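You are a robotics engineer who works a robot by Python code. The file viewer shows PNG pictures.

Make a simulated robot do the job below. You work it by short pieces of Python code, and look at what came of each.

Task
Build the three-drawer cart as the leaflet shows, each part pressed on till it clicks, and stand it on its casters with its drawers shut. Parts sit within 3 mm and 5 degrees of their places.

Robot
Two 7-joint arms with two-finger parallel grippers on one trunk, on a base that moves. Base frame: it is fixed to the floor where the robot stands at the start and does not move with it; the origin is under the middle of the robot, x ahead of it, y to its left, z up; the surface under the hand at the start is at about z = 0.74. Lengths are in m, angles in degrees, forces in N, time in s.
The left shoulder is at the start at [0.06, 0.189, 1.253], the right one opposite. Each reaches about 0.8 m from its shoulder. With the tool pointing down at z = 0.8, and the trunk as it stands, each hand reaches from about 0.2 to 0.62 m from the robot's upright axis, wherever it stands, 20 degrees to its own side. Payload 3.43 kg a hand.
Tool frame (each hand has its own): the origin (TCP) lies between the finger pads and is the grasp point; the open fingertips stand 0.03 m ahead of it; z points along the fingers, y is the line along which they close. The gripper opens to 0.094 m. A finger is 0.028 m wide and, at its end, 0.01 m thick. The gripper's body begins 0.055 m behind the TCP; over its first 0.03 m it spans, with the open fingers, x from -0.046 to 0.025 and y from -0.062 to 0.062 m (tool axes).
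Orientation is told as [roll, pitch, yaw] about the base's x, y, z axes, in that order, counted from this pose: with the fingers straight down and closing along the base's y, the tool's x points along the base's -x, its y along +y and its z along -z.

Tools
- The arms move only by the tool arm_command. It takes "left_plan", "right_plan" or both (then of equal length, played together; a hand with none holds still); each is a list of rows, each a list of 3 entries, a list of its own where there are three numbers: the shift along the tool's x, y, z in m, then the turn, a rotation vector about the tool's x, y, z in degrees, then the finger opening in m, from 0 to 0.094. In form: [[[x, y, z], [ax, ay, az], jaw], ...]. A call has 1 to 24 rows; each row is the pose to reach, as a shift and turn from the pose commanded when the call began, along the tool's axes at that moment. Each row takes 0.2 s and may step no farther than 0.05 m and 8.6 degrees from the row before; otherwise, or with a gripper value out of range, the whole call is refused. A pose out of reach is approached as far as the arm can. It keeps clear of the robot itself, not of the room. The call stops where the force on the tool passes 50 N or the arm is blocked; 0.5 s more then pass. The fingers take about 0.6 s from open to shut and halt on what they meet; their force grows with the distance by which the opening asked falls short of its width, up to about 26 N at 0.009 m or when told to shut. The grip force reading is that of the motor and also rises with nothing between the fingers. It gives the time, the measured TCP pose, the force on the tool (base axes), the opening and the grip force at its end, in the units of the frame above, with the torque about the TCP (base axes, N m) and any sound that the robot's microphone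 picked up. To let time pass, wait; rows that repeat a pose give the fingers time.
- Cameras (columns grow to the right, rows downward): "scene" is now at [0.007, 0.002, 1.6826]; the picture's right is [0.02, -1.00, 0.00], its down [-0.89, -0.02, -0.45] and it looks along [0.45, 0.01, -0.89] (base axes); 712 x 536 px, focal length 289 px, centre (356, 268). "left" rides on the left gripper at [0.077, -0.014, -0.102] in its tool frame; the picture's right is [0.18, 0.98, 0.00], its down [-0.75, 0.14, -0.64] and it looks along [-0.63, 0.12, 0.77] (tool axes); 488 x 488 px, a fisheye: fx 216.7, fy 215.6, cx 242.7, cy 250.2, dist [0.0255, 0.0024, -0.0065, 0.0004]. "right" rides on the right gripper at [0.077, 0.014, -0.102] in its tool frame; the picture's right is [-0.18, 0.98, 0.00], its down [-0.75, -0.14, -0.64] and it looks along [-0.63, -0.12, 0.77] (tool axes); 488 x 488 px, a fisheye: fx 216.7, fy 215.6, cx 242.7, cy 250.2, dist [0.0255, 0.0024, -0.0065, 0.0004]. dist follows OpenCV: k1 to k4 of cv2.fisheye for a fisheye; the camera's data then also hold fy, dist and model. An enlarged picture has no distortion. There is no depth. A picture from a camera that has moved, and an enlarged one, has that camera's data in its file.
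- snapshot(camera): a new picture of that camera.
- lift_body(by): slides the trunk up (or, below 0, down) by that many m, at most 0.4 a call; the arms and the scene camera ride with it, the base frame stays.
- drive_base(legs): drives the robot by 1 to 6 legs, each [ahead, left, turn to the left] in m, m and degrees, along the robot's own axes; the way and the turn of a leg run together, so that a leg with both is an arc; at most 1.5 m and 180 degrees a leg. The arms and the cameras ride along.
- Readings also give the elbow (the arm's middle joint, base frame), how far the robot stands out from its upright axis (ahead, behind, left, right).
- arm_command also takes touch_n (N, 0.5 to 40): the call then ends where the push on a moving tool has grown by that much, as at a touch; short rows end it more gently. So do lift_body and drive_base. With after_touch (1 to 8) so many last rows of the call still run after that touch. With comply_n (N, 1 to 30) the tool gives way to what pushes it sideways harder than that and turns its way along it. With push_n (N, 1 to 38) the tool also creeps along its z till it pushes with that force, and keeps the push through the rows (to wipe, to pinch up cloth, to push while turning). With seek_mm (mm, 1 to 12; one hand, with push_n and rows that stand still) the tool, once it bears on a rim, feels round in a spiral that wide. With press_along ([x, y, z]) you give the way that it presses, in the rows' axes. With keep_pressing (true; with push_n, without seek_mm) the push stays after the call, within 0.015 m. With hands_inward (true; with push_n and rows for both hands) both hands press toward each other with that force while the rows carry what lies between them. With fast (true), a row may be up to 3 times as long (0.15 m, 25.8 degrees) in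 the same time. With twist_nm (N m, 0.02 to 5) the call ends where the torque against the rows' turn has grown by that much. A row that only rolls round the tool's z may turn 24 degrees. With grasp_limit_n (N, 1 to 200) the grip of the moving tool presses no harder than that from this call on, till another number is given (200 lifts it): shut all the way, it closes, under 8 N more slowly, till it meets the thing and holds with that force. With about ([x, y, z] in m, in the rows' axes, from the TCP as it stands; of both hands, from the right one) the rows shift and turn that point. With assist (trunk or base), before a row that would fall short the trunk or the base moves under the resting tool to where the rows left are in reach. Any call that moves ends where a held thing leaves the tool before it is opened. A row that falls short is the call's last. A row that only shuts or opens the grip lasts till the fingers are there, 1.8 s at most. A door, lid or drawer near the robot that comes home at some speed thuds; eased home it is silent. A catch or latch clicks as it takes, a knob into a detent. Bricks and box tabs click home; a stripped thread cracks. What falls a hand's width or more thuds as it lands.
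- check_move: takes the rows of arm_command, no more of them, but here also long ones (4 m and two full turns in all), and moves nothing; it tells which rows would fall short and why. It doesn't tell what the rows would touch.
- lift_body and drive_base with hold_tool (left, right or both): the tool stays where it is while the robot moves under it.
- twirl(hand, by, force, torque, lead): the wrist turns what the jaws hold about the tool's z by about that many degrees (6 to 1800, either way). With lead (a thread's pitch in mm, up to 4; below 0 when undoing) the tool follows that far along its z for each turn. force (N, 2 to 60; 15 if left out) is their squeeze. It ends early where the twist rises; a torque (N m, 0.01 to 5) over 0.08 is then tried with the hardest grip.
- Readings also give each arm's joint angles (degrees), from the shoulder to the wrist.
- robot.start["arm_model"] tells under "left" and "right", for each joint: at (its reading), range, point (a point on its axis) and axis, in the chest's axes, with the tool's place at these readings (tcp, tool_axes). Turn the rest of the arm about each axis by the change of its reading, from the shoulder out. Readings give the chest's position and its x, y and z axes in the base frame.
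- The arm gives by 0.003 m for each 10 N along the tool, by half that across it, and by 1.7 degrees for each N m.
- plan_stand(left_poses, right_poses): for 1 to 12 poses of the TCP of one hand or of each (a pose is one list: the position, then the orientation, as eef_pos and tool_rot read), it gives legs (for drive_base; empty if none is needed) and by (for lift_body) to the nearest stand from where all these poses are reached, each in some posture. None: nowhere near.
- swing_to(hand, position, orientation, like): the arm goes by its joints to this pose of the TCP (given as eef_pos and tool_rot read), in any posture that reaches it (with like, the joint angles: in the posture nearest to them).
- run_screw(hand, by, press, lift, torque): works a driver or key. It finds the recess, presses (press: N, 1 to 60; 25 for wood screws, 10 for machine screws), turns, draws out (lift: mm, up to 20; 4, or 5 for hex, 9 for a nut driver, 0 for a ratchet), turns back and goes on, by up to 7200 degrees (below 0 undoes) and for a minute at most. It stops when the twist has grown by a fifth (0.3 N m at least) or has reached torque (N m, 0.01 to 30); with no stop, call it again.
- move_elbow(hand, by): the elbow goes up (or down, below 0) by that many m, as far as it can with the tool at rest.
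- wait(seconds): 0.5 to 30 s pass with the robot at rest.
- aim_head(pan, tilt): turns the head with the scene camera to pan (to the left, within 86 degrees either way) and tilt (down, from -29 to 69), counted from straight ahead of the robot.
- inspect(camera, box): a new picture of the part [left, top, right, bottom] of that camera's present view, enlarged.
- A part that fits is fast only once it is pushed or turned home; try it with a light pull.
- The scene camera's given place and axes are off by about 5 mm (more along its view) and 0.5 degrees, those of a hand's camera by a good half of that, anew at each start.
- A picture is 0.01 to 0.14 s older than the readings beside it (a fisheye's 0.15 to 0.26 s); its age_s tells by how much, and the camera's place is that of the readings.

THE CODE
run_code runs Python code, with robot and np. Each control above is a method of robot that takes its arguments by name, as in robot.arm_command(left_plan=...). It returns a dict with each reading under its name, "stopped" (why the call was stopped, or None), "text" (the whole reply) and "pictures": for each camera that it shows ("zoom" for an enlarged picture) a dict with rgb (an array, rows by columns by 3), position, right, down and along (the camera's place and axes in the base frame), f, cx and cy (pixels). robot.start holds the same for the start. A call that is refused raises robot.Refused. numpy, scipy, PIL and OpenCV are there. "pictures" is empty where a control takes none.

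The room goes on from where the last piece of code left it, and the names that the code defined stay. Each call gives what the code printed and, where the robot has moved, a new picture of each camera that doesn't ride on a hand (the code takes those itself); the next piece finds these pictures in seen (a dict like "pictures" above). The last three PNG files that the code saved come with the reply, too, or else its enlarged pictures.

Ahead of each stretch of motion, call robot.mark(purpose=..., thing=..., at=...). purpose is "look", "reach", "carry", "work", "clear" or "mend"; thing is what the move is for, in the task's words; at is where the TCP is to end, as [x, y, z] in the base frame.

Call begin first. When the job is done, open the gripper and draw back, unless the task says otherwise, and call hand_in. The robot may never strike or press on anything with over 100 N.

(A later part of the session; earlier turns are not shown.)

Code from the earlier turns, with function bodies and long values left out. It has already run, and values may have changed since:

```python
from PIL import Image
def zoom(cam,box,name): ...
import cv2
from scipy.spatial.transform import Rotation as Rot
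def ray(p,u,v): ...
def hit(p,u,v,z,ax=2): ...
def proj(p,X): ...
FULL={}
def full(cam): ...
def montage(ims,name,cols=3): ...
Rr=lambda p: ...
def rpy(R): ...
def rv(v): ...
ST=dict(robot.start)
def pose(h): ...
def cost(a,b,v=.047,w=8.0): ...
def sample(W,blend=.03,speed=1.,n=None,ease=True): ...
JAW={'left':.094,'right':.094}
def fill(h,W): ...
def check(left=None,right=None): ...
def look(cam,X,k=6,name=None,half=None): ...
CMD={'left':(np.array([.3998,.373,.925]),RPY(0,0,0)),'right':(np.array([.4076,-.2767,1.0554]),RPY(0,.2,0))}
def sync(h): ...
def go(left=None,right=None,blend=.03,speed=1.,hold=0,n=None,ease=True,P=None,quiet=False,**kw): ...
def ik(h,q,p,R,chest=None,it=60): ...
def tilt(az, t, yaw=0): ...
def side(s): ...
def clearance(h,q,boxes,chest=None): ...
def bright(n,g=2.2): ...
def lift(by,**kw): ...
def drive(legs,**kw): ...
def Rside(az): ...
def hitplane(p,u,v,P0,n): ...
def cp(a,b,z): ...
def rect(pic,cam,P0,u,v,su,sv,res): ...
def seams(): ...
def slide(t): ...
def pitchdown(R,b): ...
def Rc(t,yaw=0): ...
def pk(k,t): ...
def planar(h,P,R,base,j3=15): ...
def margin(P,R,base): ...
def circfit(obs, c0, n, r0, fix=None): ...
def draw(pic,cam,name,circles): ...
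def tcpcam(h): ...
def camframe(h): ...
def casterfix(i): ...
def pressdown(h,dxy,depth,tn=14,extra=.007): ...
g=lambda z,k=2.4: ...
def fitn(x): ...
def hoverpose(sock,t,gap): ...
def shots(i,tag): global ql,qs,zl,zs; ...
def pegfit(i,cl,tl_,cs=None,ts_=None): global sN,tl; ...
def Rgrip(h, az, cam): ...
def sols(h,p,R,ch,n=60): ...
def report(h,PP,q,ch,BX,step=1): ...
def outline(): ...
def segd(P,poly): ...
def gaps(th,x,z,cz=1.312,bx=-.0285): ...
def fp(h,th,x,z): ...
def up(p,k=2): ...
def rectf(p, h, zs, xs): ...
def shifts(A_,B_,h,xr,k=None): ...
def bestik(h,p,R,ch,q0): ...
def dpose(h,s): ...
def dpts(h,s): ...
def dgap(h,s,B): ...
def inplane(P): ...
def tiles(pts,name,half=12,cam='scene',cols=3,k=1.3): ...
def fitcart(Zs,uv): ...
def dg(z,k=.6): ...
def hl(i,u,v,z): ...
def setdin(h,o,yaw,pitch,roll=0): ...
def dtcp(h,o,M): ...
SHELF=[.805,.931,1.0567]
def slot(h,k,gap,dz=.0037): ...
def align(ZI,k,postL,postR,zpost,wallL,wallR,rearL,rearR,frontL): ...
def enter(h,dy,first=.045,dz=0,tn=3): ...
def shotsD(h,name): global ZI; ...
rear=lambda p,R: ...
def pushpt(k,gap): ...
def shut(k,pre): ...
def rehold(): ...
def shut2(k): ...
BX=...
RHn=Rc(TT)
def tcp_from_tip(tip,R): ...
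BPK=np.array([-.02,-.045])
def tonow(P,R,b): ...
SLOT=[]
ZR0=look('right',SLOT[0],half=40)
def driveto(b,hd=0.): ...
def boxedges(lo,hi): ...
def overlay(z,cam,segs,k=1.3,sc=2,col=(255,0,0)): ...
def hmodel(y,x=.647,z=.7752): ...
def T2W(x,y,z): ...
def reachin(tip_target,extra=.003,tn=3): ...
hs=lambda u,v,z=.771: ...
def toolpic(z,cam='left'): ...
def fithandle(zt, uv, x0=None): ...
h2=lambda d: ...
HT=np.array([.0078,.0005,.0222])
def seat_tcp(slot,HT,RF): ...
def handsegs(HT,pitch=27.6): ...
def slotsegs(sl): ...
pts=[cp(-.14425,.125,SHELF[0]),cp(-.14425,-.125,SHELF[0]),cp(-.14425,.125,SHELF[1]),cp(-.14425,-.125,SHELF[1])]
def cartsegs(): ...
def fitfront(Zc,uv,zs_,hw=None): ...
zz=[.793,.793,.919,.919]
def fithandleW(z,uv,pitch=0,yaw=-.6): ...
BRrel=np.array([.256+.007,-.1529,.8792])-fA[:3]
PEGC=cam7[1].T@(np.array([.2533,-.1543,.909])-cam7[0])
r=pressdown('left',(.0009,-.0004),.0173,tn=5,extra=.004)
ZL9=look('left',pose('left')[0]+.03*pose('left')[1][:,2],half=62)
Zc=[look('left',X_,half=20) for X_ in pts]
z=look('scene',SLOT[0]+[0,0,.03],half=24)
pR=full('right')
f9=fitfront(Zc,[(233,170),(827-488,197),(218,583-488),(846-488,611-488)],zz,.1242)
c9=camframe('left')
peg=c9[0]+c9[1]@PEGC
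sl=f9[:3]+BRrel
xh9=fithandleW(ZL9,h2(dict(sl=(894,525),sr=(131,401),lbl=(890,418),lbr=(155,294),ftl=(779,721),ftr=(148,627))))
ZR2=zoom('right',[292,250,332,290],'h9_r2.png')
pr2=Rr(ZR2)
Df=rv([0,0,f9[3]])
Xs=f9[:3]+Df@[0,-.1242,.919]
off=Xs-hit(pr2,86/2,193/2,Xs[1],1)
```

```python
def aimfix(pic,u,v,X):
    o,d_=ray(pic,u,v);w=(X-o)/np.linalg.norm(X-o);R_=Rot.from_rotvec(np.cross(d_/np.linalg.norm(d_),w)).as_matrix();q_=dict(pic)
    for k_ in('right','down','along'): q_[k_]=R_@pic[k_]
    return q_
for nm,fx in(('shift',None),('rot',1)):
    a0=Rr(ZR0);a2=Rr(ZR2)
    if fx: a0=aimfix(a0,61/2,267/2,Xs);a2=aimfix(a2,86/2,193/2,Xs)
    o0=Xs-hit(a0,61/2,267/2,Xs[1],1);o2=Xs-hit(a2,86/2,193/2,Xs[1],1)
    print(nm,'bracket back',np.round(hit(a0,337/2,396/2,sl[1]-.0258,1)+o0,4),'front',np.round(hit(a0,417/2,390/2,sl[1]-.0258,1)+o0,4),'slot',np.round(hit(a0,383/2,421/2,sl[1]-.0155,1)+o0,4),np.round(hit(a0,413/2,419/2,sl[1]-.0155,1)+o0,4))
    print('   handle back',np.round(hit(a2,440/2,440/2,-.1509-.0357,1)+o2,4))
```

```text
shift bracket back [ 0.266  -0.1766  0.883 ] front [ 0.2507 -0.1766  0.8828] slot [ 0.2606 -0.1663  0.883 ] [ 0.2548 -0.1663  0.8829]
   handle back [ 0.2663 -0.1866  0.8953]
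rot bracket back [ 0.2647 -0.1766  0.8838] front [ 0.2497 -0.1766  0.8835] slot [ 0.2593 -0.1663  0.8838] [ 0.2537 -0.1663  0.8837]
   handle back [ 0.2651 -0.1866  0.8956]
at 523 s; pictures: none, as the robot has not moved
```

```python
mask=np.zeros((976,976),np.uint8);cv2.circle(mask,(488,492),480,255,-1)
for poly in([(215,590),(745,535),(790,640),(843,810),(820,870),(700,976),(250,976),(143,820),(180,680)],[(230,580),(335,415),(358,412),(380,470),(355,578)],[(600,372),(625,372),(675,410),(765,545),(632,548)]): cv2.fillPoly(mask,[np.array(poly)],0)
DT=cv2.distanceTransform(mask,cv2.DIST_L2,3)
tp=toolpic(FULL['right'],'right');pr0,Rr0=pose('right');qr0=np.array(ST['right_joint angles'])
TG=[np.array([.258,-.165,s+.08]) for s in SHELF]
res=[]
for cz in(1.04,1.08):
  for az in(20,45,70,90):
    for t in(20,30,40):
      for yaw in range(-10,100,10):
        R_=tilt(az,t,yaw);P_=np.array([.215,-.55,cz])-R_@tp['position']
        m=[]
        for X_ in TG:
            u=proj(tp,R_.T@(X_-P_))*2;m.append(DT[int(u[1]),int(u[0])] if 0<=u[0]<976 and 0<=u[1]<976 else 0)
        if min(m)>18:
            q_,e_=ik('right',qr0,P_,R_)
            res.append((cost((pr0,Rr0,0),(P_,R_,0)),cz,az,t,yaw,np.round(m),np.round(P_,3),np.round(q_),round(e_,4)))
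res.sort(key=lambda a:a[0])
for a in res[:25]: print(a)
```

```text
(np.float64(2.8802867470226583), 1.08, 45, 20, 50, array([51., 45., 23.], dtype=float32), array([ 0.295, -0.48 ,  1.012]), array([ 33.,  52.,  21.,  50.,  24.,  55., -97.]), np.float64(0.0002))
(np.float64(3.0894004300167457), 1.08, 45, 30, 50, array([86., 49., 29.], dtype=float32), array([ 0.302, -0.473,  1.032]), array([  35.,   55.,   11.,   60.,   37.,   55., -107.]), np.float64(0.0002))
(np.float64(3.1654351357693145), 1.08, 20, 40, 50, array([93., 91., 26.], dtype=float32), array([ 0.319, -0.485,  1.05 ]), array([  36.,   34.,   48.,   43.,   52.,   43., -122.]), np.float64(0.0001))
(np.float64(3.556729514713823), 1.08, 70, 20, 50, array([19., 23., 23.], dtype=float32), array([ 0.285, -0.473,  1.009]), array([ 33.,  70., -12.,  67.,  22.,  55., -95.]), np.float64(0.0323))
(np.float64(3.7249766592683864), 1.04, 45, 40, 50, array([111.,  59.,  24.], dtype=float32), array([ 0.307, -0.468,  1.013]), array([  38.,   65.,   -3.,   70.,   51.,   55., -121.]), np.float64(0.0012))
(np.float64(3.7249766592683864), 1.08, 45, 40, 50, array([122.,  78.,  40.], dtype=float32), array([ 0.307, -0.468,  1.053]), array([  38.,   65.,  -12.,   76.,   49.,   55., -118.]), np.float64(0.011))
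(np.float64(4.005826808159294), 1.08, 70, 30, 50, array([34., 18., 21.], dtype=float32), array([ 0.288, -0.462,  1.026]), array([  35.,   69.,  -12.,   67.,   31.,   55., -100.]), np.float64(0.0598))
(np.float64(4.2440946958587356), 1.04, 45, 30, 40, array([131.,  87.,  18.], dtype=float32), array([ 0.31 , -0.484,  0.99 ]), array([ 36.,  62.,  12.,  52.,  37.,  55., -98.]), np.float64(0.0002))
(np.float64(4.2440946958587356), 1.08, 45, 30, 40, array([135., 104.,  43.], dtype=float32), array([ 0.31 , -0.484,  1.03 ]), array([ 36.,  68., -11.,  68.,  36.,  55., -97.]), np.float64(0.0051))
(np.float64(4.619237669861829), 1.08, 70, 20, 40, array([72., 80., 23.], dtype=float32), array([ 0.292, -0.483,  1.006]), array([ 34.,  72., -12.,  62.,  22.,  55., -84.]), np.float64(0.0431))
(np.float64(4.744035625214985), 1.04, 70, 40, 50, array([56., 26., 20.], dtype=float32), array([ 0.291, -0.455,  1.006]), array([  38.,   74.,  -12.,   64.,   40.,   55., -106.]), np.float64(0.0804))
(np.float64(4.744035625214985), 1.08, 70, 40, 50, array([75., 32., 24.], dtype=float32), array([ 0.291, -0.455,  1.046]), array([  38.,   69.,  -12.,   66.,   40.,   55., -104.]), np.float64(0.0922))
(np.float64(4.744347077059293), 1.04, 45, 40, 40, array([117., 102.,  60.], dtype=float32), array([ 0.315, -0.479,  1.011]), array([  38.,   72.,  -12.,   69.,   49.,   55., -109.]), np.float64(0.0095))
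(np.float64(4.744347077059293), 1.08, 45, 40, 40, array([110., 112.,  75.], dtype=float32), array([ 0.315, -0.479,  1.051]), array([  38.,   67.,  -12.,   71.,   48.,   55., -106.]), np.float64(0.0197))
(np.float64(5.0153905658623135), 1.04, 70, 30, 40, array([78., 79., 49.], dtype=float32), array([ 0.296, -0.472,  0.983]), array([ 36.,  77., -12.,  59.,  31.,  55., -91.]), np.float64(0.058))
(np.float64(5.0153905658623135), 1.08, 70, 30, 40, array([77., 79., 78.], dtype=float32), array([ 0.296, -0.472,  1.023]), array([ 36.,  72., -12.,  62.,  31.,  55., -89.]), np.float64(0.0694))
(np.float64(5.121957229885776), 1.08, 90, 20, 40, array([40., 60., 27.], dtype=float32), array([ 0.282, -0.48 ,  0.999]), array([ 33.,  74., -12.,  59.,  18.,  55., -80.]), np.float64(0.0729))
(np.float64(5.656001339533627), 1.04, 70, 40, 40, array([94., 82., 96.], dtype=float32), array([ 0.299, -0.464,  1.001]), array([ 38.,  77., -12.,  59.,  40.,  55., -95.]), np.float64(0.0892))
(np.float64(5.656001339533627), 1.08, 70, 40, 40, array([109.,  82.,  81.], dtype=float32), array([ 0.299, -0.464,  1.041]), array([ 38.,  72., -12.,  61.,  39.,  55., -93.]), np.float64(0.1003))
(np.float64(5.699413146272364), 1.04, 90, 30, 40, array([30., 51., 53.], dtype=float32), array([ 0.282, -0.467,  0.972]), array([ 35.,  79., -12.,  55.,  25.,  55., -85.]), np.float64(0.0995))
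(np.float64(5.699413146272364), 1.08, 90, 30, 40, array([27., 45., 88.], dtype=float32), array([ 0.282, -0.467,  1.012]), array([ 35.,  74., -12.,  57.,  25.,  55., -83.]), np.float64(0.1115))
(np.float64(5.851229572216238), 1.08, 45, 40, 30, array([72., 67., 27.], dtype=float32), array([ 0.321, -0.49 ,  1.048]), array([ 39.,  70., -12.,  66.,  47.,  55., -94.]), np.float64(0.0284))
(np.float64(6.111529197209081), 1.08, 70, 30, 30, array([121., 112.,  30.], dtype=float32), array([ 0.302, -0.483,  1.018]), array([ 36.,  74., -12.,  57.,  30.,  55., -79.]), np.float64(0.0785))
(np.float64(6.4606331147010785), 1.04, 90, 40, 40, array([27., 39., 84.], dtype=float32), array([ 0.282, -0.457,  0.988]), array([ 37.,  79., -12.,  53.,  32.,  55., -86.]), np.float64(0.1406))
(np.float64(6.4606331147010785), 1.08, 90, 40, 40, array([39., 30., 57.], dtype=float32), array([ 0.282, -0.457,  1.028]), array([ 37.,  74., -12.,  56.,  31.,  55., -85.]), np.float64(0.1529))
at 523 s; pictures: none, as the robot has not moved
```

```python
sync('right');CL=CMD['left']
RV=tilt(25,39,48);PV=np.array([.215,-.55,1.075])-RV@tp['position']
print([DT[int(u[1]),int(u[0])] for u in [proj(tp,RV.T@(X_-PV))*2 for X_ in TG]],PV,ik('right',qr0,PV,RV))
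rc=check(right=[(PV,RV,None)])
robot.mark(purpose='look',thing='first handle and its slot',at=PV.tolist())
r=go(right=[(PV,RV,None)],hold=2)
full('right');ZR3=look('right',sl+[0,0,.008],half=20)
Image.fromarray(overlay(ZR3,'right',[],k=1.0,sc=3)).save('h10_r.png')
```

```text
[np.float32(99.32013), np.float32(94.54512), np.float32(44.758602)] [ 0.3179 -0.4835  1.0444] (array([  36.7515,   37.5177,   44.3044,   42.6466,   49.5449,   46.6975,
       -117.2915]), np.float64(9.781455698200933e-06))
every row is in reach
t 525.5 stopped: None
  right [0.3176, -0.4836, 1.0458] [-17.8, -35.5, 53.7] F [-0.6, -1.0, -0.6] T [0.02, -0.02, -0.01] w 0.0802 g 0.0 q [36.9, 36.7, 45.3, 42.4, 49.9, 46.7, -117.6]
  | left_mean force: [0.03, -0.03, 0.12]
  | right_mean force: [0.17, 0.02, -0.26]
  | right joints allow a turn about the tool's z of: [300.0, -60.0]
  read-cmd right [-0.3 -0.1  1.4 -0.  -0.2 -0.1]
at 526 s; pictures: scene, h10_r.png
```

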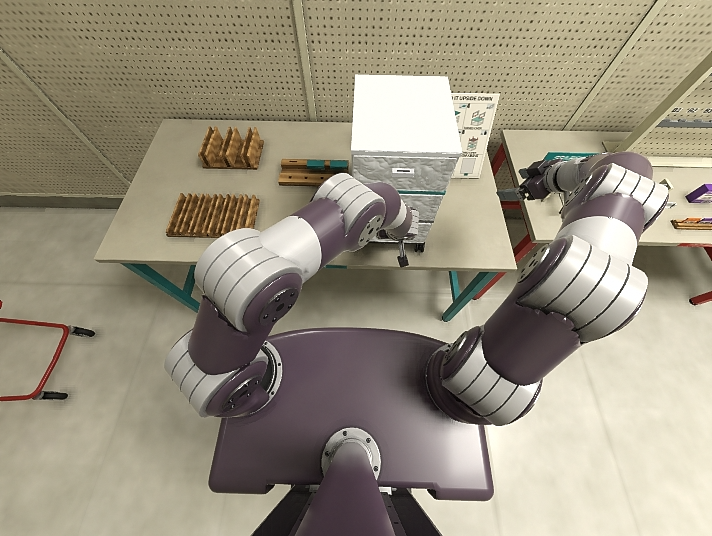

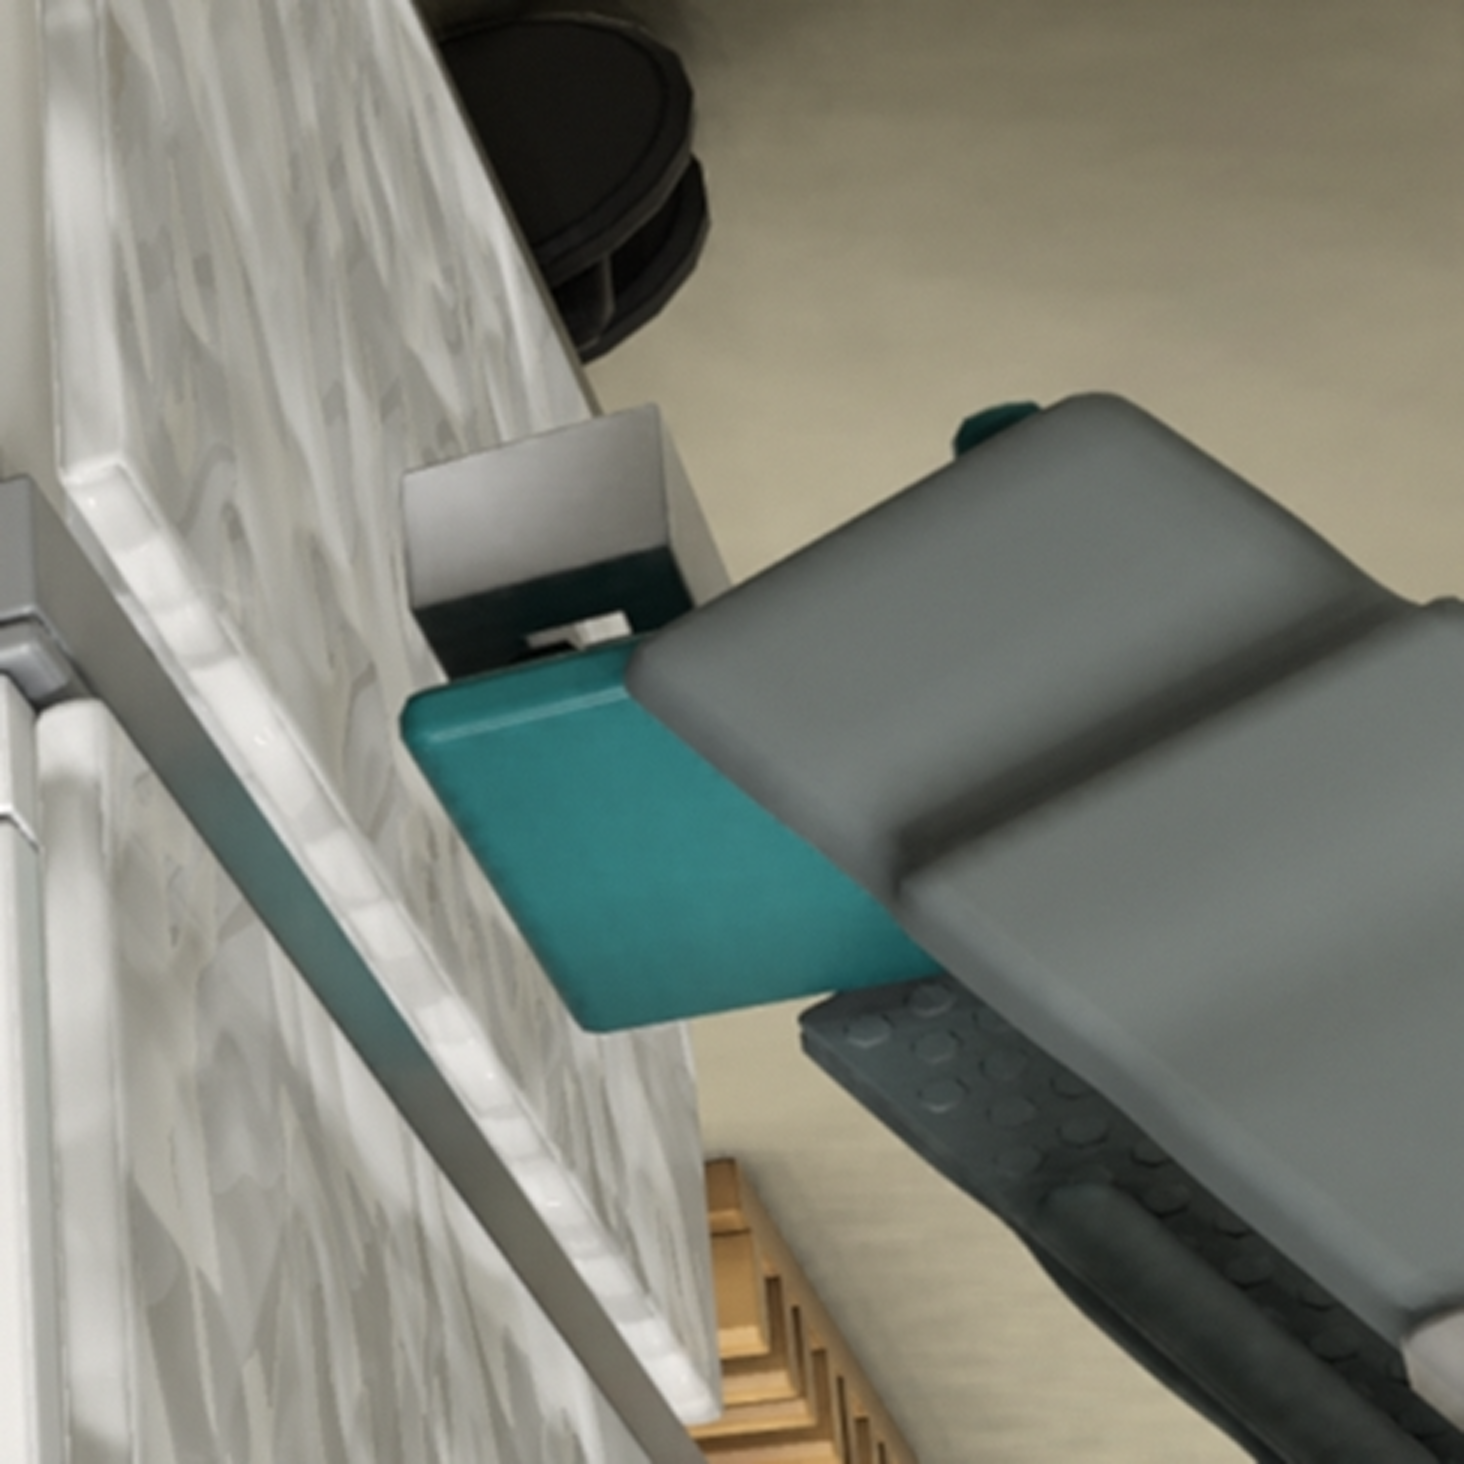

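```python
Xq=hit(Rr(ZR3),560/3,630/3,-.168,1)
ZR4=look('right',Xq,half=7)
Image.fromarray(overlay(ZR4,'right',[],k=2.2,sc=2)).save('h10_r2.png')
```

```text
at 526 s; pictures: h10_r2.png
```

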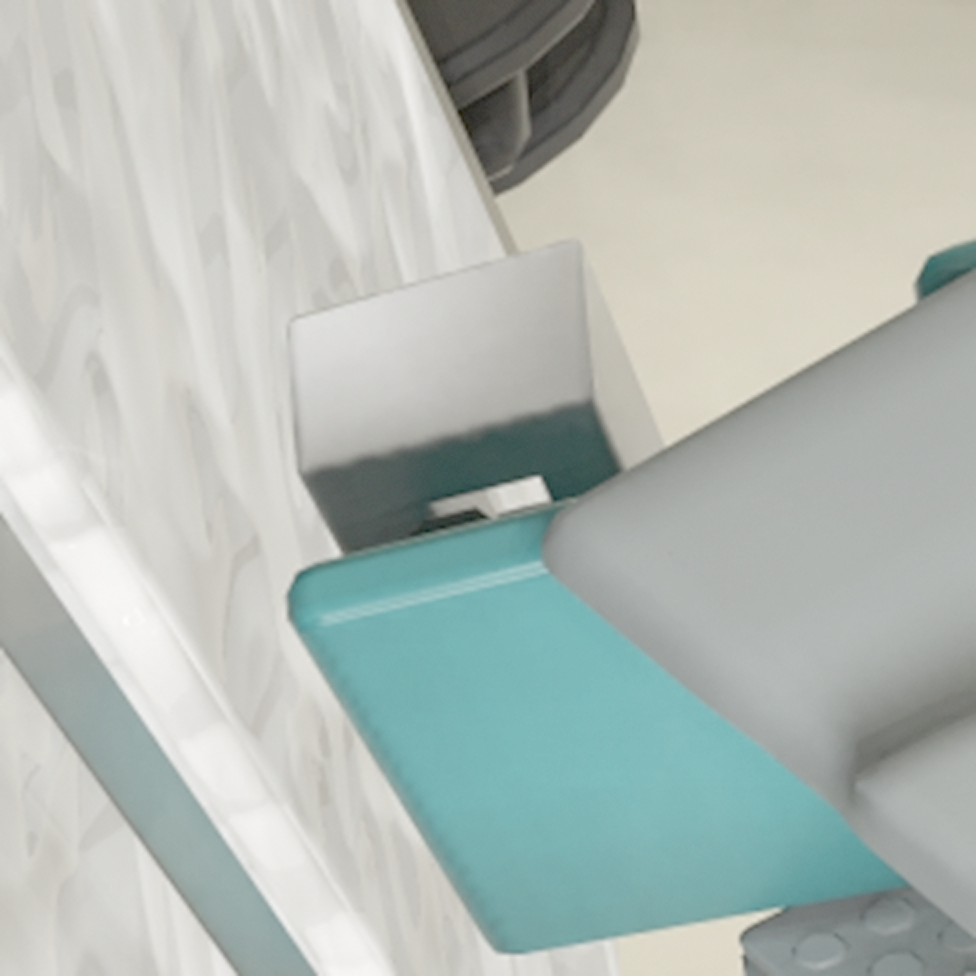

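```python
pc,Rc_=CMD['left'];pb=pose('left')[0]
robot.mark(purpose='mend',thing='first handle',at=(pb+[-.0025,0,-.012]).tolist())
r=go(P={'left':[(pc+[-.0028,0,.0003],Rc_,JAW['left'])]},hold=2)
print('moved',np.round(pose('left')[0]-pb,4))
full('right');ZR5=look('right',Xq,half=7)
Image.fromarray(overlay(ZR5,'right',[],k=2.2,sc=2)).save('h11_r.png')
```

```text
t 526.4 stopped: None
  left [0.2289, -0.1535, 0.9202] [0.4, -27.7, -0.7] F [0.6, 0.3, 0.1] T [0.0, 0.01, -0.03] w 0.0713 g 26.3 q [-41.4, 40.8, 46.9, 58.6, -57.0, 21.5, 92.5]
  | left_mean force: [0.38, 0.02, -0.48]
  | right_mean force: [-0.23, 0.01, -0.09]
  | left joints allow a turn about the tool's z of: [290.0, -100.0]
  read-cmd left [-4.6  0.1  1.   0.4 -0.1  0. ]
moved [-0.0024 -0.001   0.0002]
at 526 s; pictures: scene, h11_r.png
```

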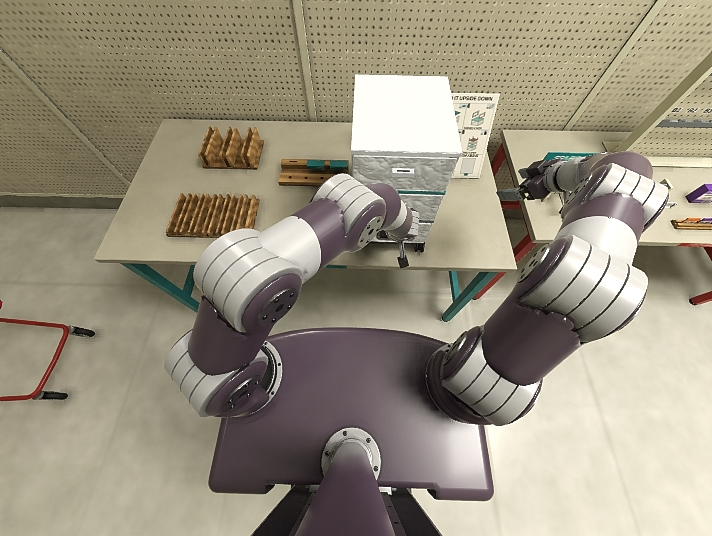

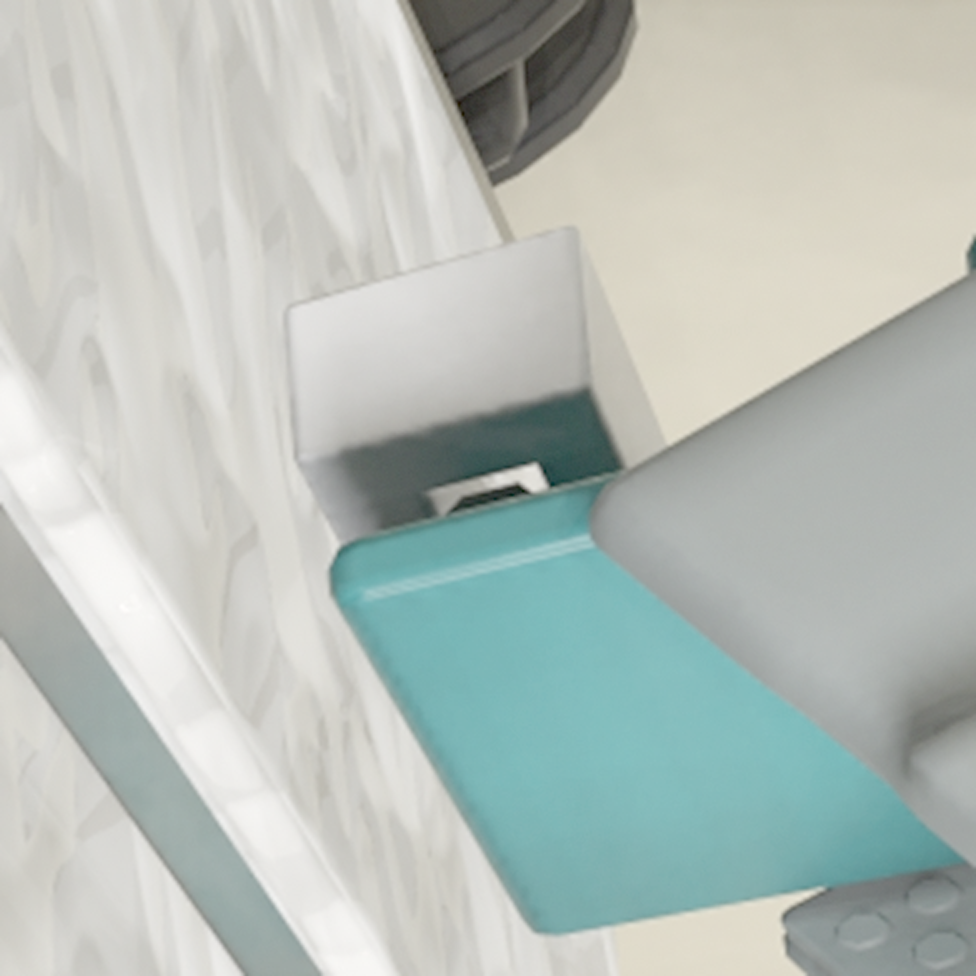

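```python
def sidepic(name,X=None,half=7,k=2.0):
    full('right');z=look('right',Xq if X is None else X,half=half);Image.fromarray(overlay(z,'right',[],k=k,sc=2)).save(name);return z
robot.mark(purpose='work',thing='first handle',at=[.229,-.153,.907])
pc,Rc_=CMD['left'];zr=pose('left')[0][2];pc=pc+[0,.0008,0]
r=go(P={'left':[(pc-[0,0,z],Rc_,JAW['left']) for z in(.002,.004,.006,.008)]},touch_n=6)
print('down %.4f'%(zr-pose('left')[0][2]),r.get('heard'))
if not r['stopped']:
    r=go(P={'left':[(pc-[0,0,z],Rc_,JAW['left']) for z in np.arange(.010,.0201,.002)]},touch_n=14)
    print('down %.4f'%(zr-pose('left')[0][2]),r.get('heard'))
z=sidepic('h12_r.png',half=20,k=1.4)
```

```text
t 528.2 stopped: None
  left [0.2281, -0.1519, 0.9137] [0.4, -27.7, -0.7] F [0.4, 0.2, -0.5] T [0.02, 0.04, 0.0] w 0.0713 g 25.9 q [-41.3, 41.5, 47.7, 57.5, -57.9, 21.3, 93.4]
  | left joints allow a turn about the tool's z of: [290.0, -100.0]
  read-cmd left [-5.4  0.9  2.5  0.4 -0.1  0. ]
down 0.0065 None
t 529.6 stopped: None
  left [0.23, -0.152, 0.9078] [0.0, -28.4, -0.4] F [-1.3, 1.3, 13.2] T [-0.02, -0.29, 0.05] w 0.0713 g 25.9 q [-41.4, 42.4, 49.1, 55.2, -59.8, 21.2, 95.5]
  | left joints allow a turn about the tool's z of: [290.0, -100.0]
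  | heard: snap
  read-cmd left [-3.5  0.8  8.6 -0.  -0.8  0.1]
down 0.0124 snap
at 530 s; pictures: scene, h12_r.png
```

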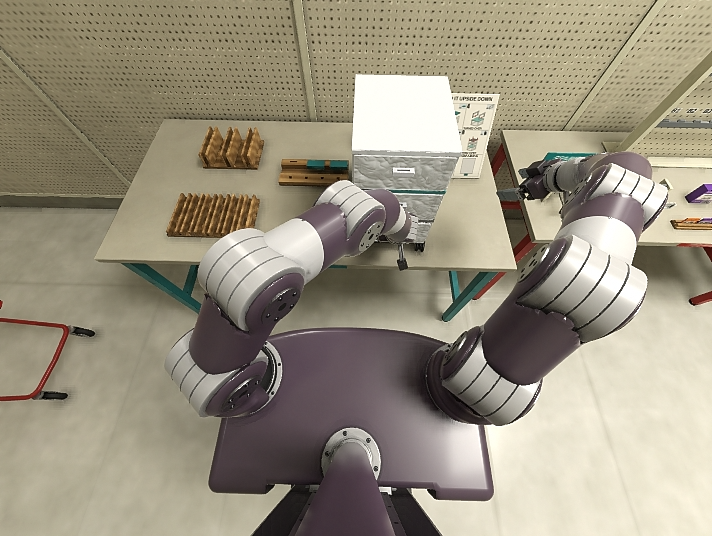

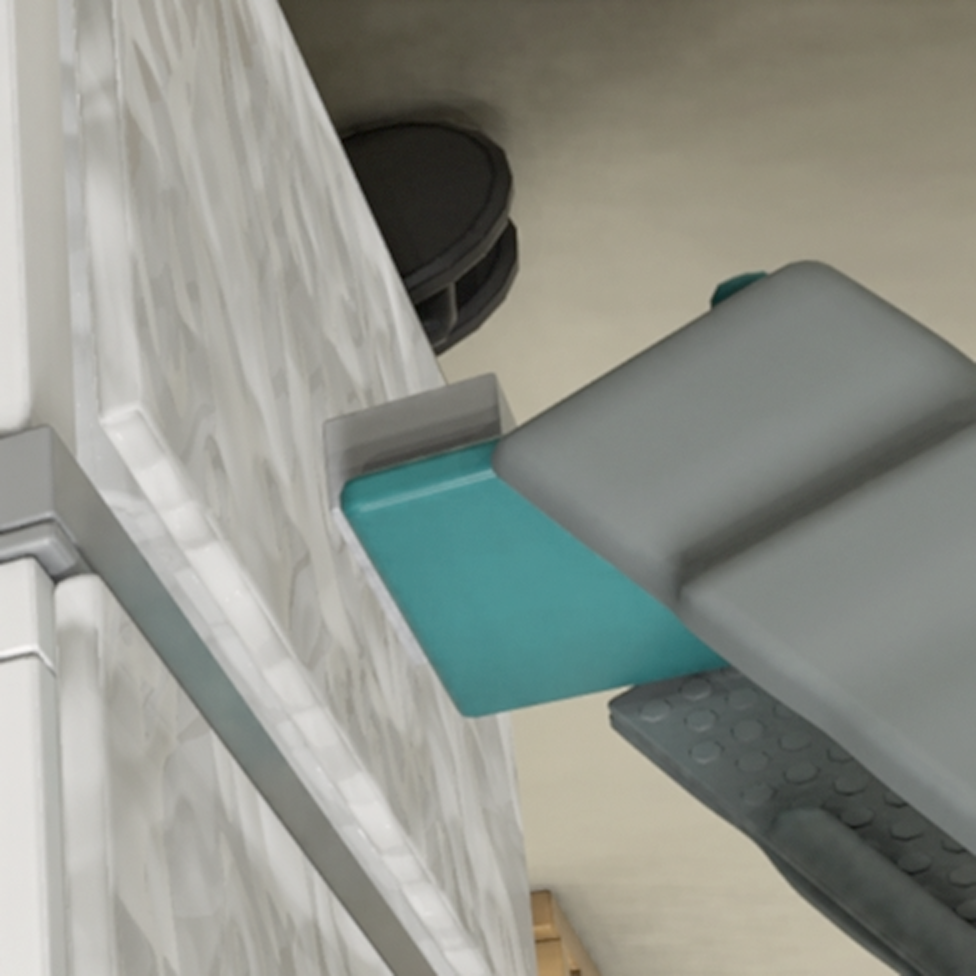

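```python
def leave(ynext,up=.005):
    pc,Rc_=CMD['left'];pn=pc+[0,0,up]
    go(P={'left':[(pn,Rc_,JAW['left']),(pn,Rc_,.084)]})
    b=np.array(ST['robot x, y, heading']);pt=np.array([.595+b[0]-BPK[0],ynext,.865]);z1=pn[2]+.022
    W_=fill('left',[(pn+[-.04,0,.022],Rc(25,-.5),None),([.18,-.06,z1],Rc(13),None),([.195,.075,.91+.55*(z1-.93)],Rc(3),None),(pt,Rc(16),None)])
    PL=sample(W_,blend=[.02,.05,.06],speed=.95)
    report('left',PL,np.array(ST['left_joint angles']),None,BX,step=1)
    return PL,pt
robot.mark(purpose='clear',thing='first handle',at=[.36,.134,.865])
PL,pt=leave(.134)
z=sidepic('h13_r.png',half=20,k=1.4)
```

```text
t 530.6 stopped: None
  left [0.2283, -0.1522, 0.9068] [0.2, -27.9, -0.4] F [0.3, 0.1, -0.8] T [0.01, 0.04, -0.02] w 0.0843 g 0.1 q [-41.3, 42.2, 48.9, 55.8, -59.1, 21.0, 94.8]
  | left joints allow a turn about the tool's z of: [290.0, -110.0]
  read-cmd left [-5.2  0.6  2.6  0.2 -0.3  0.2]
[ 0.214 -0.153  0.915] [-42.  40.  48.  60. -56.  21.  93.] 0.000 cart 0.039(body) brk 0.025(body) table 0.217(body) tip 0.043 0.028 0.148
[ 0.19  -0.129  0.926] [-41.  34.  47.  69. -51.  18.  87.] 0.000 cart 0.058(body) brk 0.043(body) table 0.237(body) tip 0.069 0.054 0.159
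[ 0.185 -0.089  0.926] [-35.  35.  41.  80. -42.  14.  75.] 0.000 cart 0.057(body) brk 0.043(body) table 0.240(body) tip 0.077 0.074 0.158
[ 0.183 -0.048  0.924] [-29.  38.  32.  89. -31.  12.  60.] 0.000 cart 0.054(body) brk 0.044(body) table 0.240(body) tip 0.081 0.104 0.156
[ 0.186 -0.008  0.919] [-23.  42.  24.  96. -20.  10.  42.] 0.000 cart 0.048(body) brk 0.067(body) table 0.236(body) tip 0.083 0.137 0.151
[0.191 0.032 0.914] [-16.  45.  20.  98.  -9.  11.  25.] 0.000 cart 0.040(body) brk 0.102(body) table 0.229(body) tip 0.099 0.172 0.145
[0.209 0.067 0.906] [-11.  48.  18.  95.  -4.  13.  14.] 0.000 cart 0.042(body) brk 0.134(body) table 0.220(body) tip 0.114 0.201 0.136
[0.24  0.091 0.896] [-7. 53. 16. 90. -3. 15.  9.] 0.000 cart 0.059(body) brk 0.157(body) table 0.208(body) tip 0.124 0.220 0.126
[0.277 0.105 0.886] [-5. 58. 14. 83. -2. 16.  7.] 0.000 cart 0.073(body) brk 0.171(body) table 0.196(body) tip 0.135 0.234 0.117
[0.315 0.118 0.877] [-3. 64. 11. 75. -2. 17.  4.] 0.000 cart 0.086(body) brk 0.185(body) table 0.185(body) tip 0.149 0.252 0.107
[0.344 0.129 0.869] [-1. 70.  8. 68. -1. 19.  2.] 0.000 cart 0.097(body) brk 0.196(body) table 0.176(body) tip 0.160 0.271 0.100
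[0.359 0.134 0.865] [-1. 73.  7. 64. -0. 20.  1.] 0.000 cart 0.103(body) brk 0.203(body) table 0.171(body) tip 0.165 0.281 0.096
at 531 s; pictures: scene, h13_r.png
```

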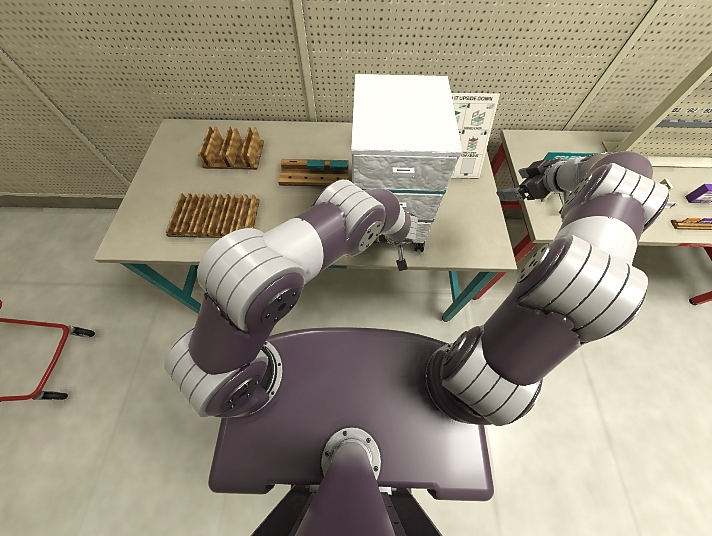

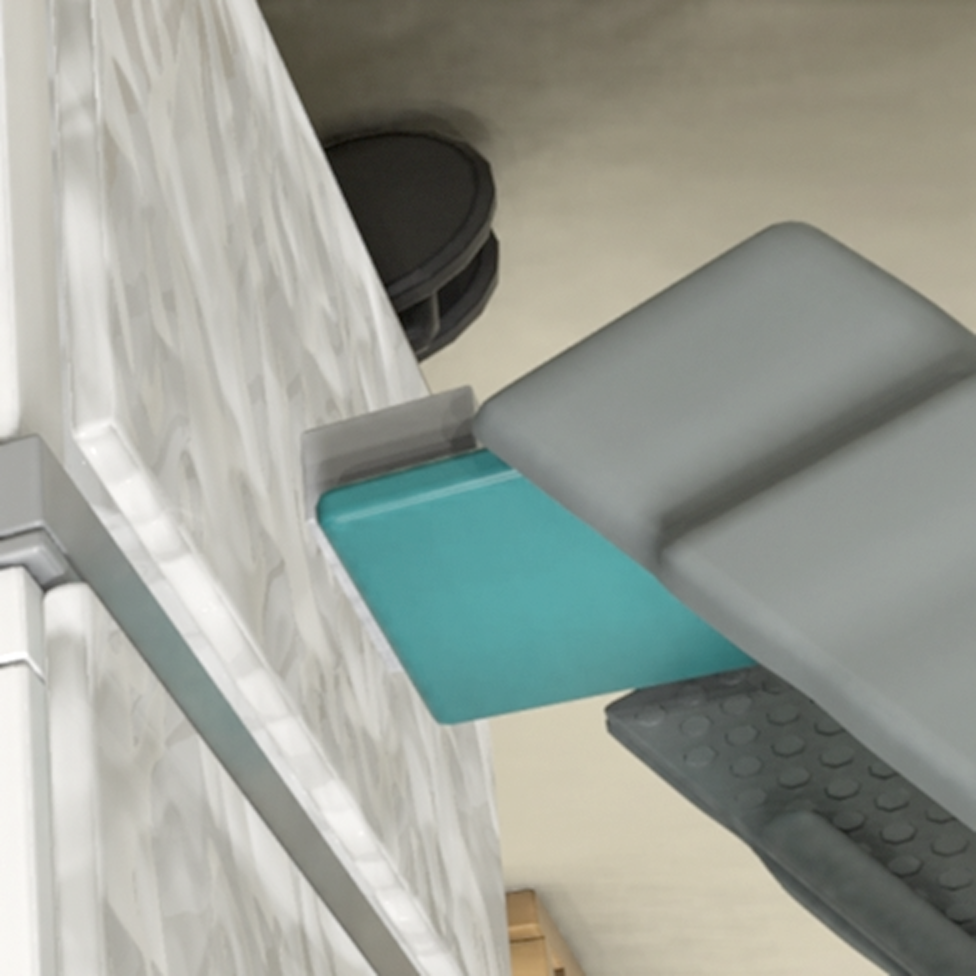

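```python
def leavepath(ynext):
    pn,Rc_=CMD['left'];b=np.array(ST['robot x, y, heading']);pt=np.array([.595+b[0]-BPK[0],ynext,.865]);z1=pn[2]+.026
    pre=[(pn+[-.012,0,.009],Rc_,.084),(pn+[-.034,.001,.022],Rc(25,-.5),.084)]
    W_=[pre[-1],(np.array([.18,-.06,z1]),Rc(13),.084),(np.array([.195,.075,.91+.55*(z1-.93)]),Rc(3),.084),(pt,Rc(16),.084)]
    return pre+sample(W_,blend=[.05,.06],speed=.95),pt
PL,pt=leavepath(.134)
r=go(P={'left':PL},hold=1)
full('scene');z=look('scene',SLOT[0]+[-.01,0,0],half=20);Image.fromarray(overlay(z,'scene',[],k=1.2)).save('h14_s.png')
z=sidepic('h14_r.png',half=20,k=1.4)
def drive_rebase(b):
    off=pose('left')[0]-CMD['left'][0];Roff=pose('left')[1].T@CMD['left'][1];Rold=CMD['left'][1];R0_=pose('left')[1]
    r=driveto(b);p_,R_=pose('left');dy=np.degrees(Rot.from_matrix(R_@R0_.T).as_rotvec())[2]
    CMD['left']=(p_-off,rv([0,0,dy])@Rold);return r
robot.mark(purpose='reach',thing='second handle',at=[.643,.134,.797])
r=drive_rebase(BPK)
```

```text
t 533.7 stopped: None
  left [0.3535, 0.1372, 0.8715] [0.1, -15.8, -0.1] F [-0.3, 0.8, 0.7] T [0.02, -0.02, 0.0] w 0.0843 g 0.0 q [-0.4, 68.1, 12.0, 64.1, -0.5, 19.9, 1.0]
  | left joints allow a turn about the tool's z of: [170.0, -170.0]
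  read-cmd left [-5.7  3.2  6.5  0.1  0.2 -0.1]
t 536.0 stopped: None
  left [0.5877, 0.1419, 0.8696] [0.2, -16.0, 0.2] F [0.5, -0.3, 0.8] T [0.03, -0.02, 0.03] w 0.0843 g 0.0 q [-0.5, 68.0, 12.2, 64.1, -0.8, 19.5, 1.3]
  right [0.555, -0.4798, 1.0445] [-17.7, -35.4, 53.9] F [0.3, 0.5, -0.4] T [0.0, -0.03, -0.01] w 0.0802 g 0.0 q [37.0, 36.8, 45.3, 42.3, 49.9, 46.8, -117.7]
base [-0.0277 -0.0416  0.1   ] [array([1.3, 1.2, 4.6]), array([ 6.7, -2.8,  0.1])]
at 536 s; pictures: scene, h14_s.png, h14_r.png
```

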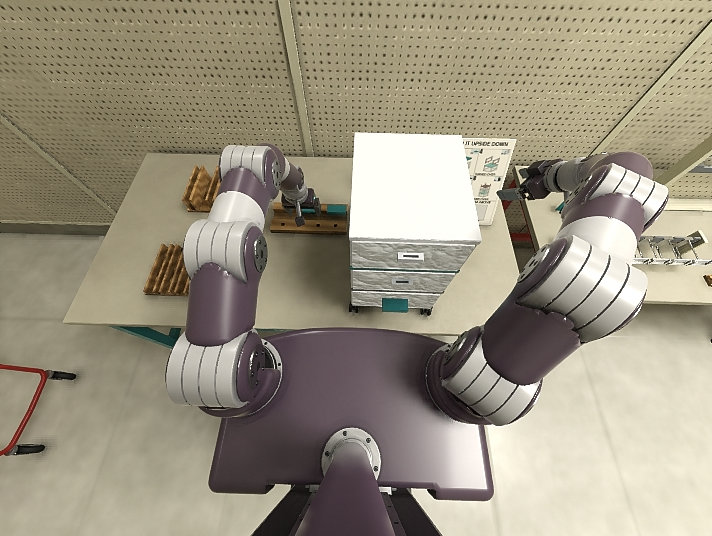

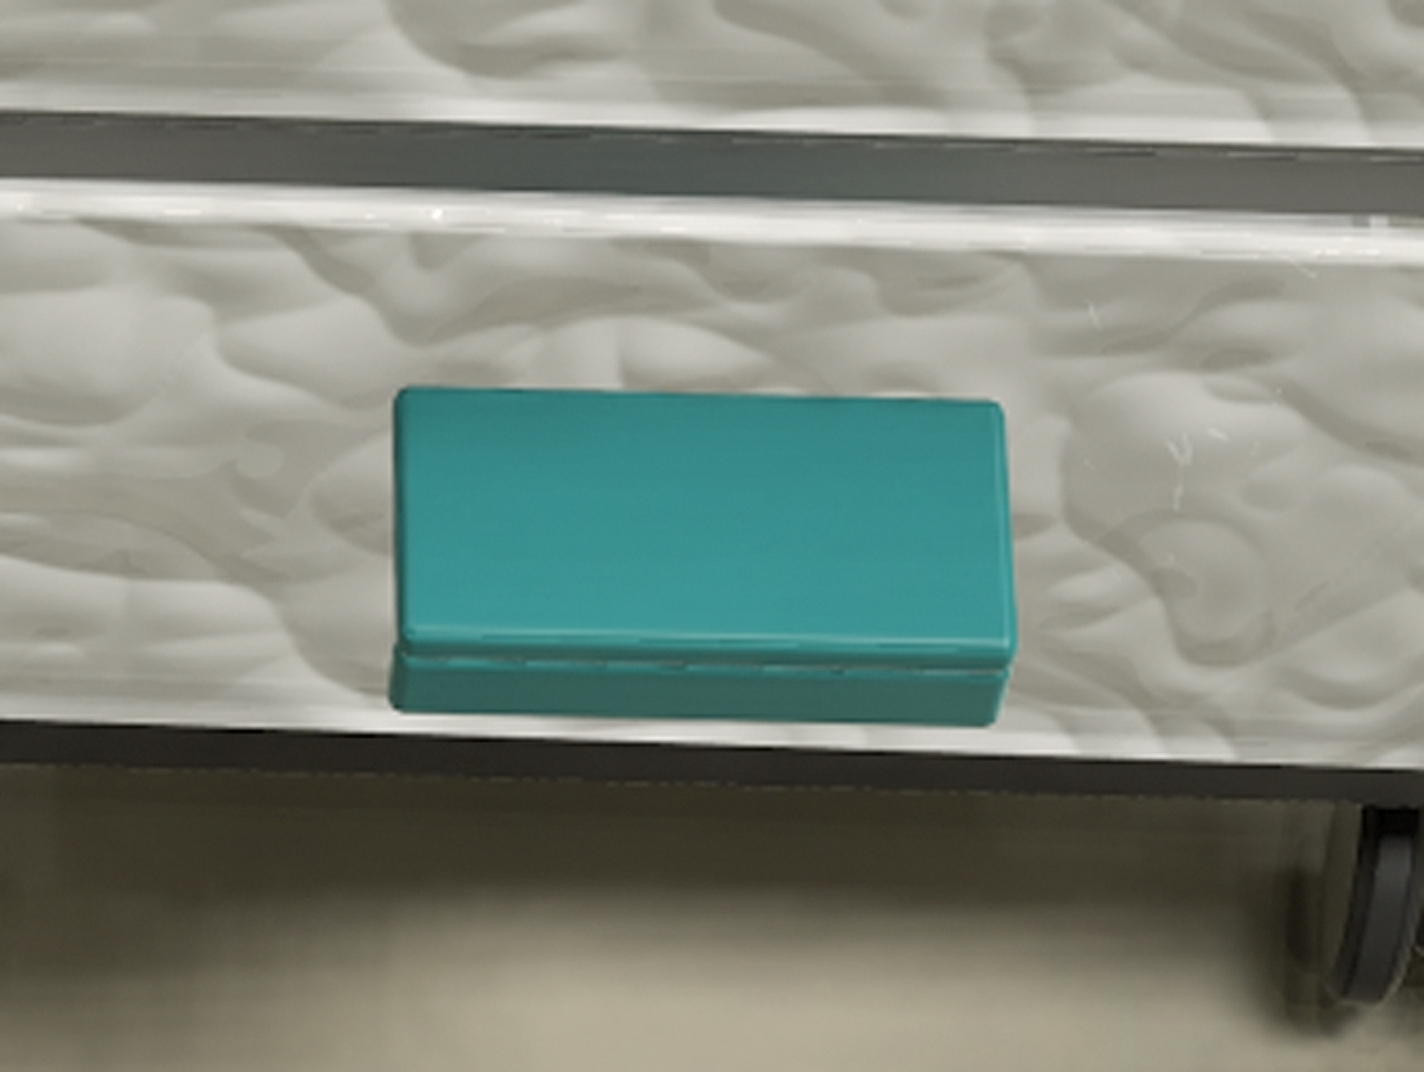

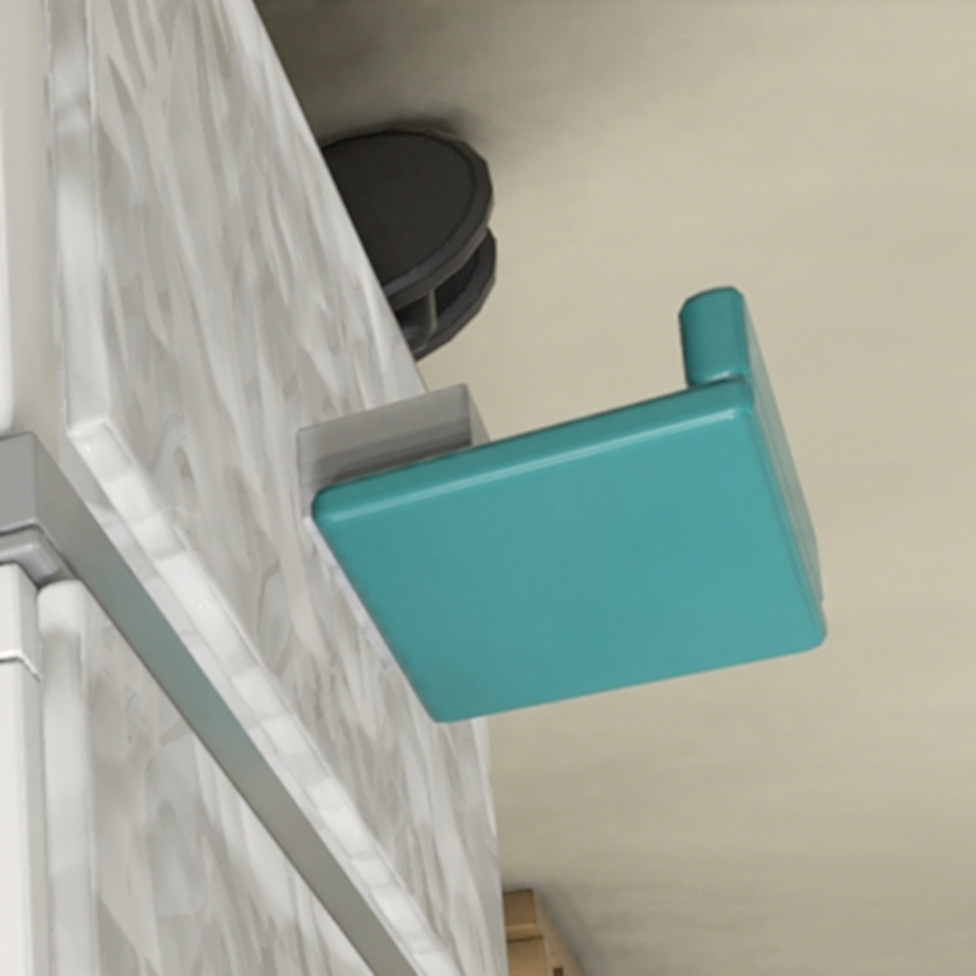

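```python
def hover_pick(y,dy=0):
    p_,R_=pose('left');CMD['left']=(p_+[.001,0,0],CMD['left'][1]);print(rpy(CMD['left'][1]))
    PG=tcp_from_tip([.6575,y+dy,.7705],RHn);PHV=PG-.028*RHn[:,2]
    r=go(left=[(PHV-.018*RHn[:,2]+[-.003,0,0],Rc(24),.084),(PHV,RHn,.084)],hold=2)
    full('left');z=look('left',[.664,y,.772],half=60);return z
ZH5=hover_pick(.134)
Image.fromarray(overlay(ZH5,'left',hmodel(.134,.6485))).save('h15_ov.png')
print(tcpcam('left'))
```

```text
[  0.     -16.       0.3274]
t 537.1 stopped: None
  left [0.6276, 0.1333, 0.8217] [0.3, -28.0, -0.2] F [0.6, -0.2, 0.4] T [0.03, 0.0, 0.01] w 0.0843 g 0.1 q [-1.4, 79.4, 12.3, 53.4, -7.1, 6.7, 8.1]
  | left_mean force: [0.51, -0.08, -0.19]
  | right_mean force: [0.05, 0.38, -0.14]
  | left joints allow a turn about the tool's z of: [180.0, -160.0]
  read-cmd left [-2.7 -0.7 -0.   0.3 -0.  -0.1]
[0.6273 0.1331 0.8208]
at 537 s; pictures: scene, h15_ov.png
```

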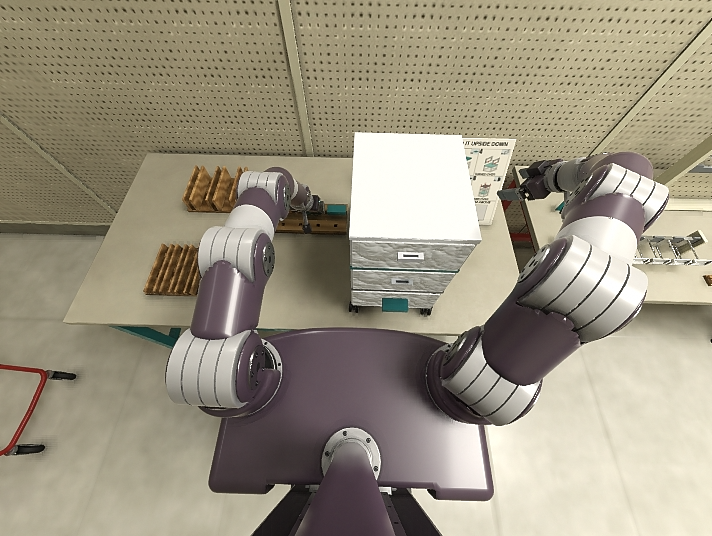

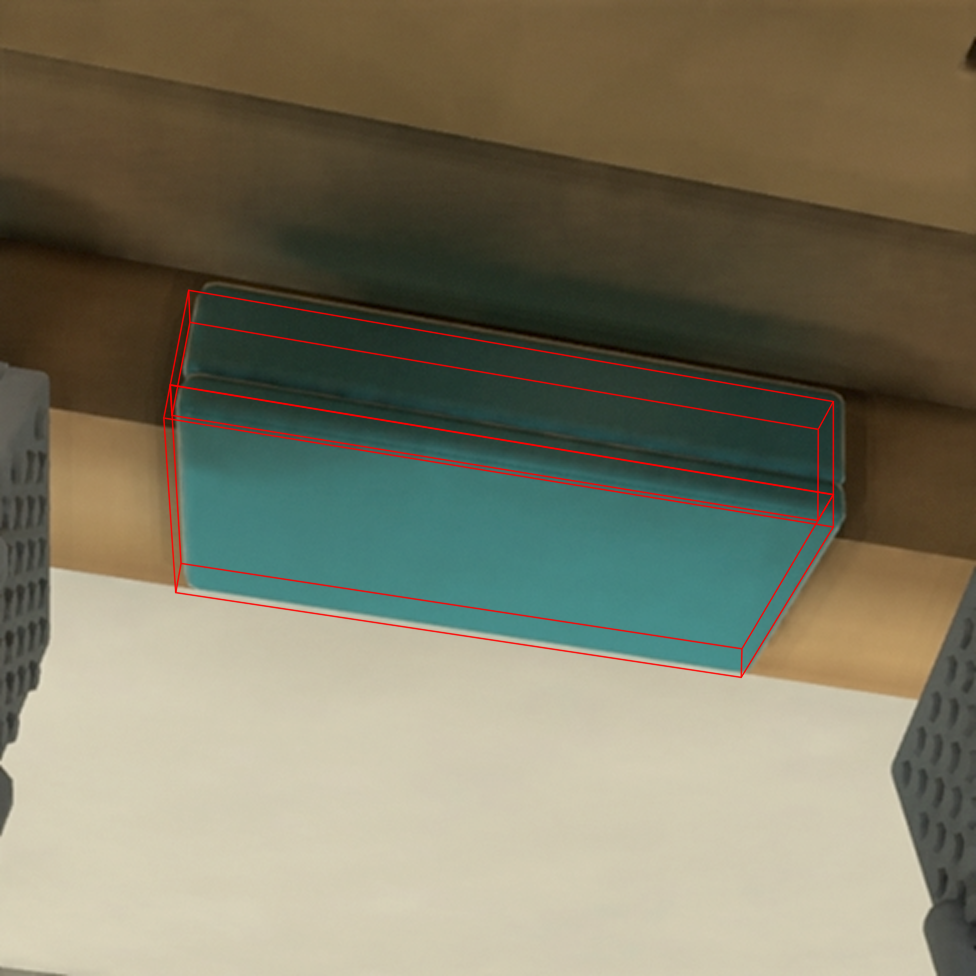

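```python
r=reachin([.6563,.135,.7705],extra=.004)
full('left');zz_=look('left',[.66,.135,.772],half=85);Image.fromarray(overlay(zz_,'left',hmodel(.135,.6475))).save('h16_ov.png');print(tcpcam('left'))
```

```text
along 0.0287 lat [0.0012 0.0016 0.0006] 11
t 539.9 stopped: stopped in row 11 (left hand): the force on the tool changed by as much as was asked; the commanded pose now lies on the row's line, as far along as the tool got
  left [0.6435, 0.1352, 0.7947] [0.3, -28.2, -0.2] F [-0.7, -0.6, -0.2] T [-0.02, 0.02, -0.02] w 0.0844 g 0.7 q [-1.1, 90.1, 6.8, 43.1, -3.0, 11.8, 3.7]
  | left joints allow a turn about the tool's z of: [170.0, -170.0]
  | stopped in row 11 (left hand): the force on the tool changed by as much as was asked; the commanded pose now lies on the row's line, as far along as the tool got
  read-cmd left [0. 0. 0. 0. 0. 0.]
tip [0.6577 0.1353 0.7683] past target 0.0026
[0.6427 0.1353 0.7951]
at 540 s; pictures: scene, h16_ov.png
```

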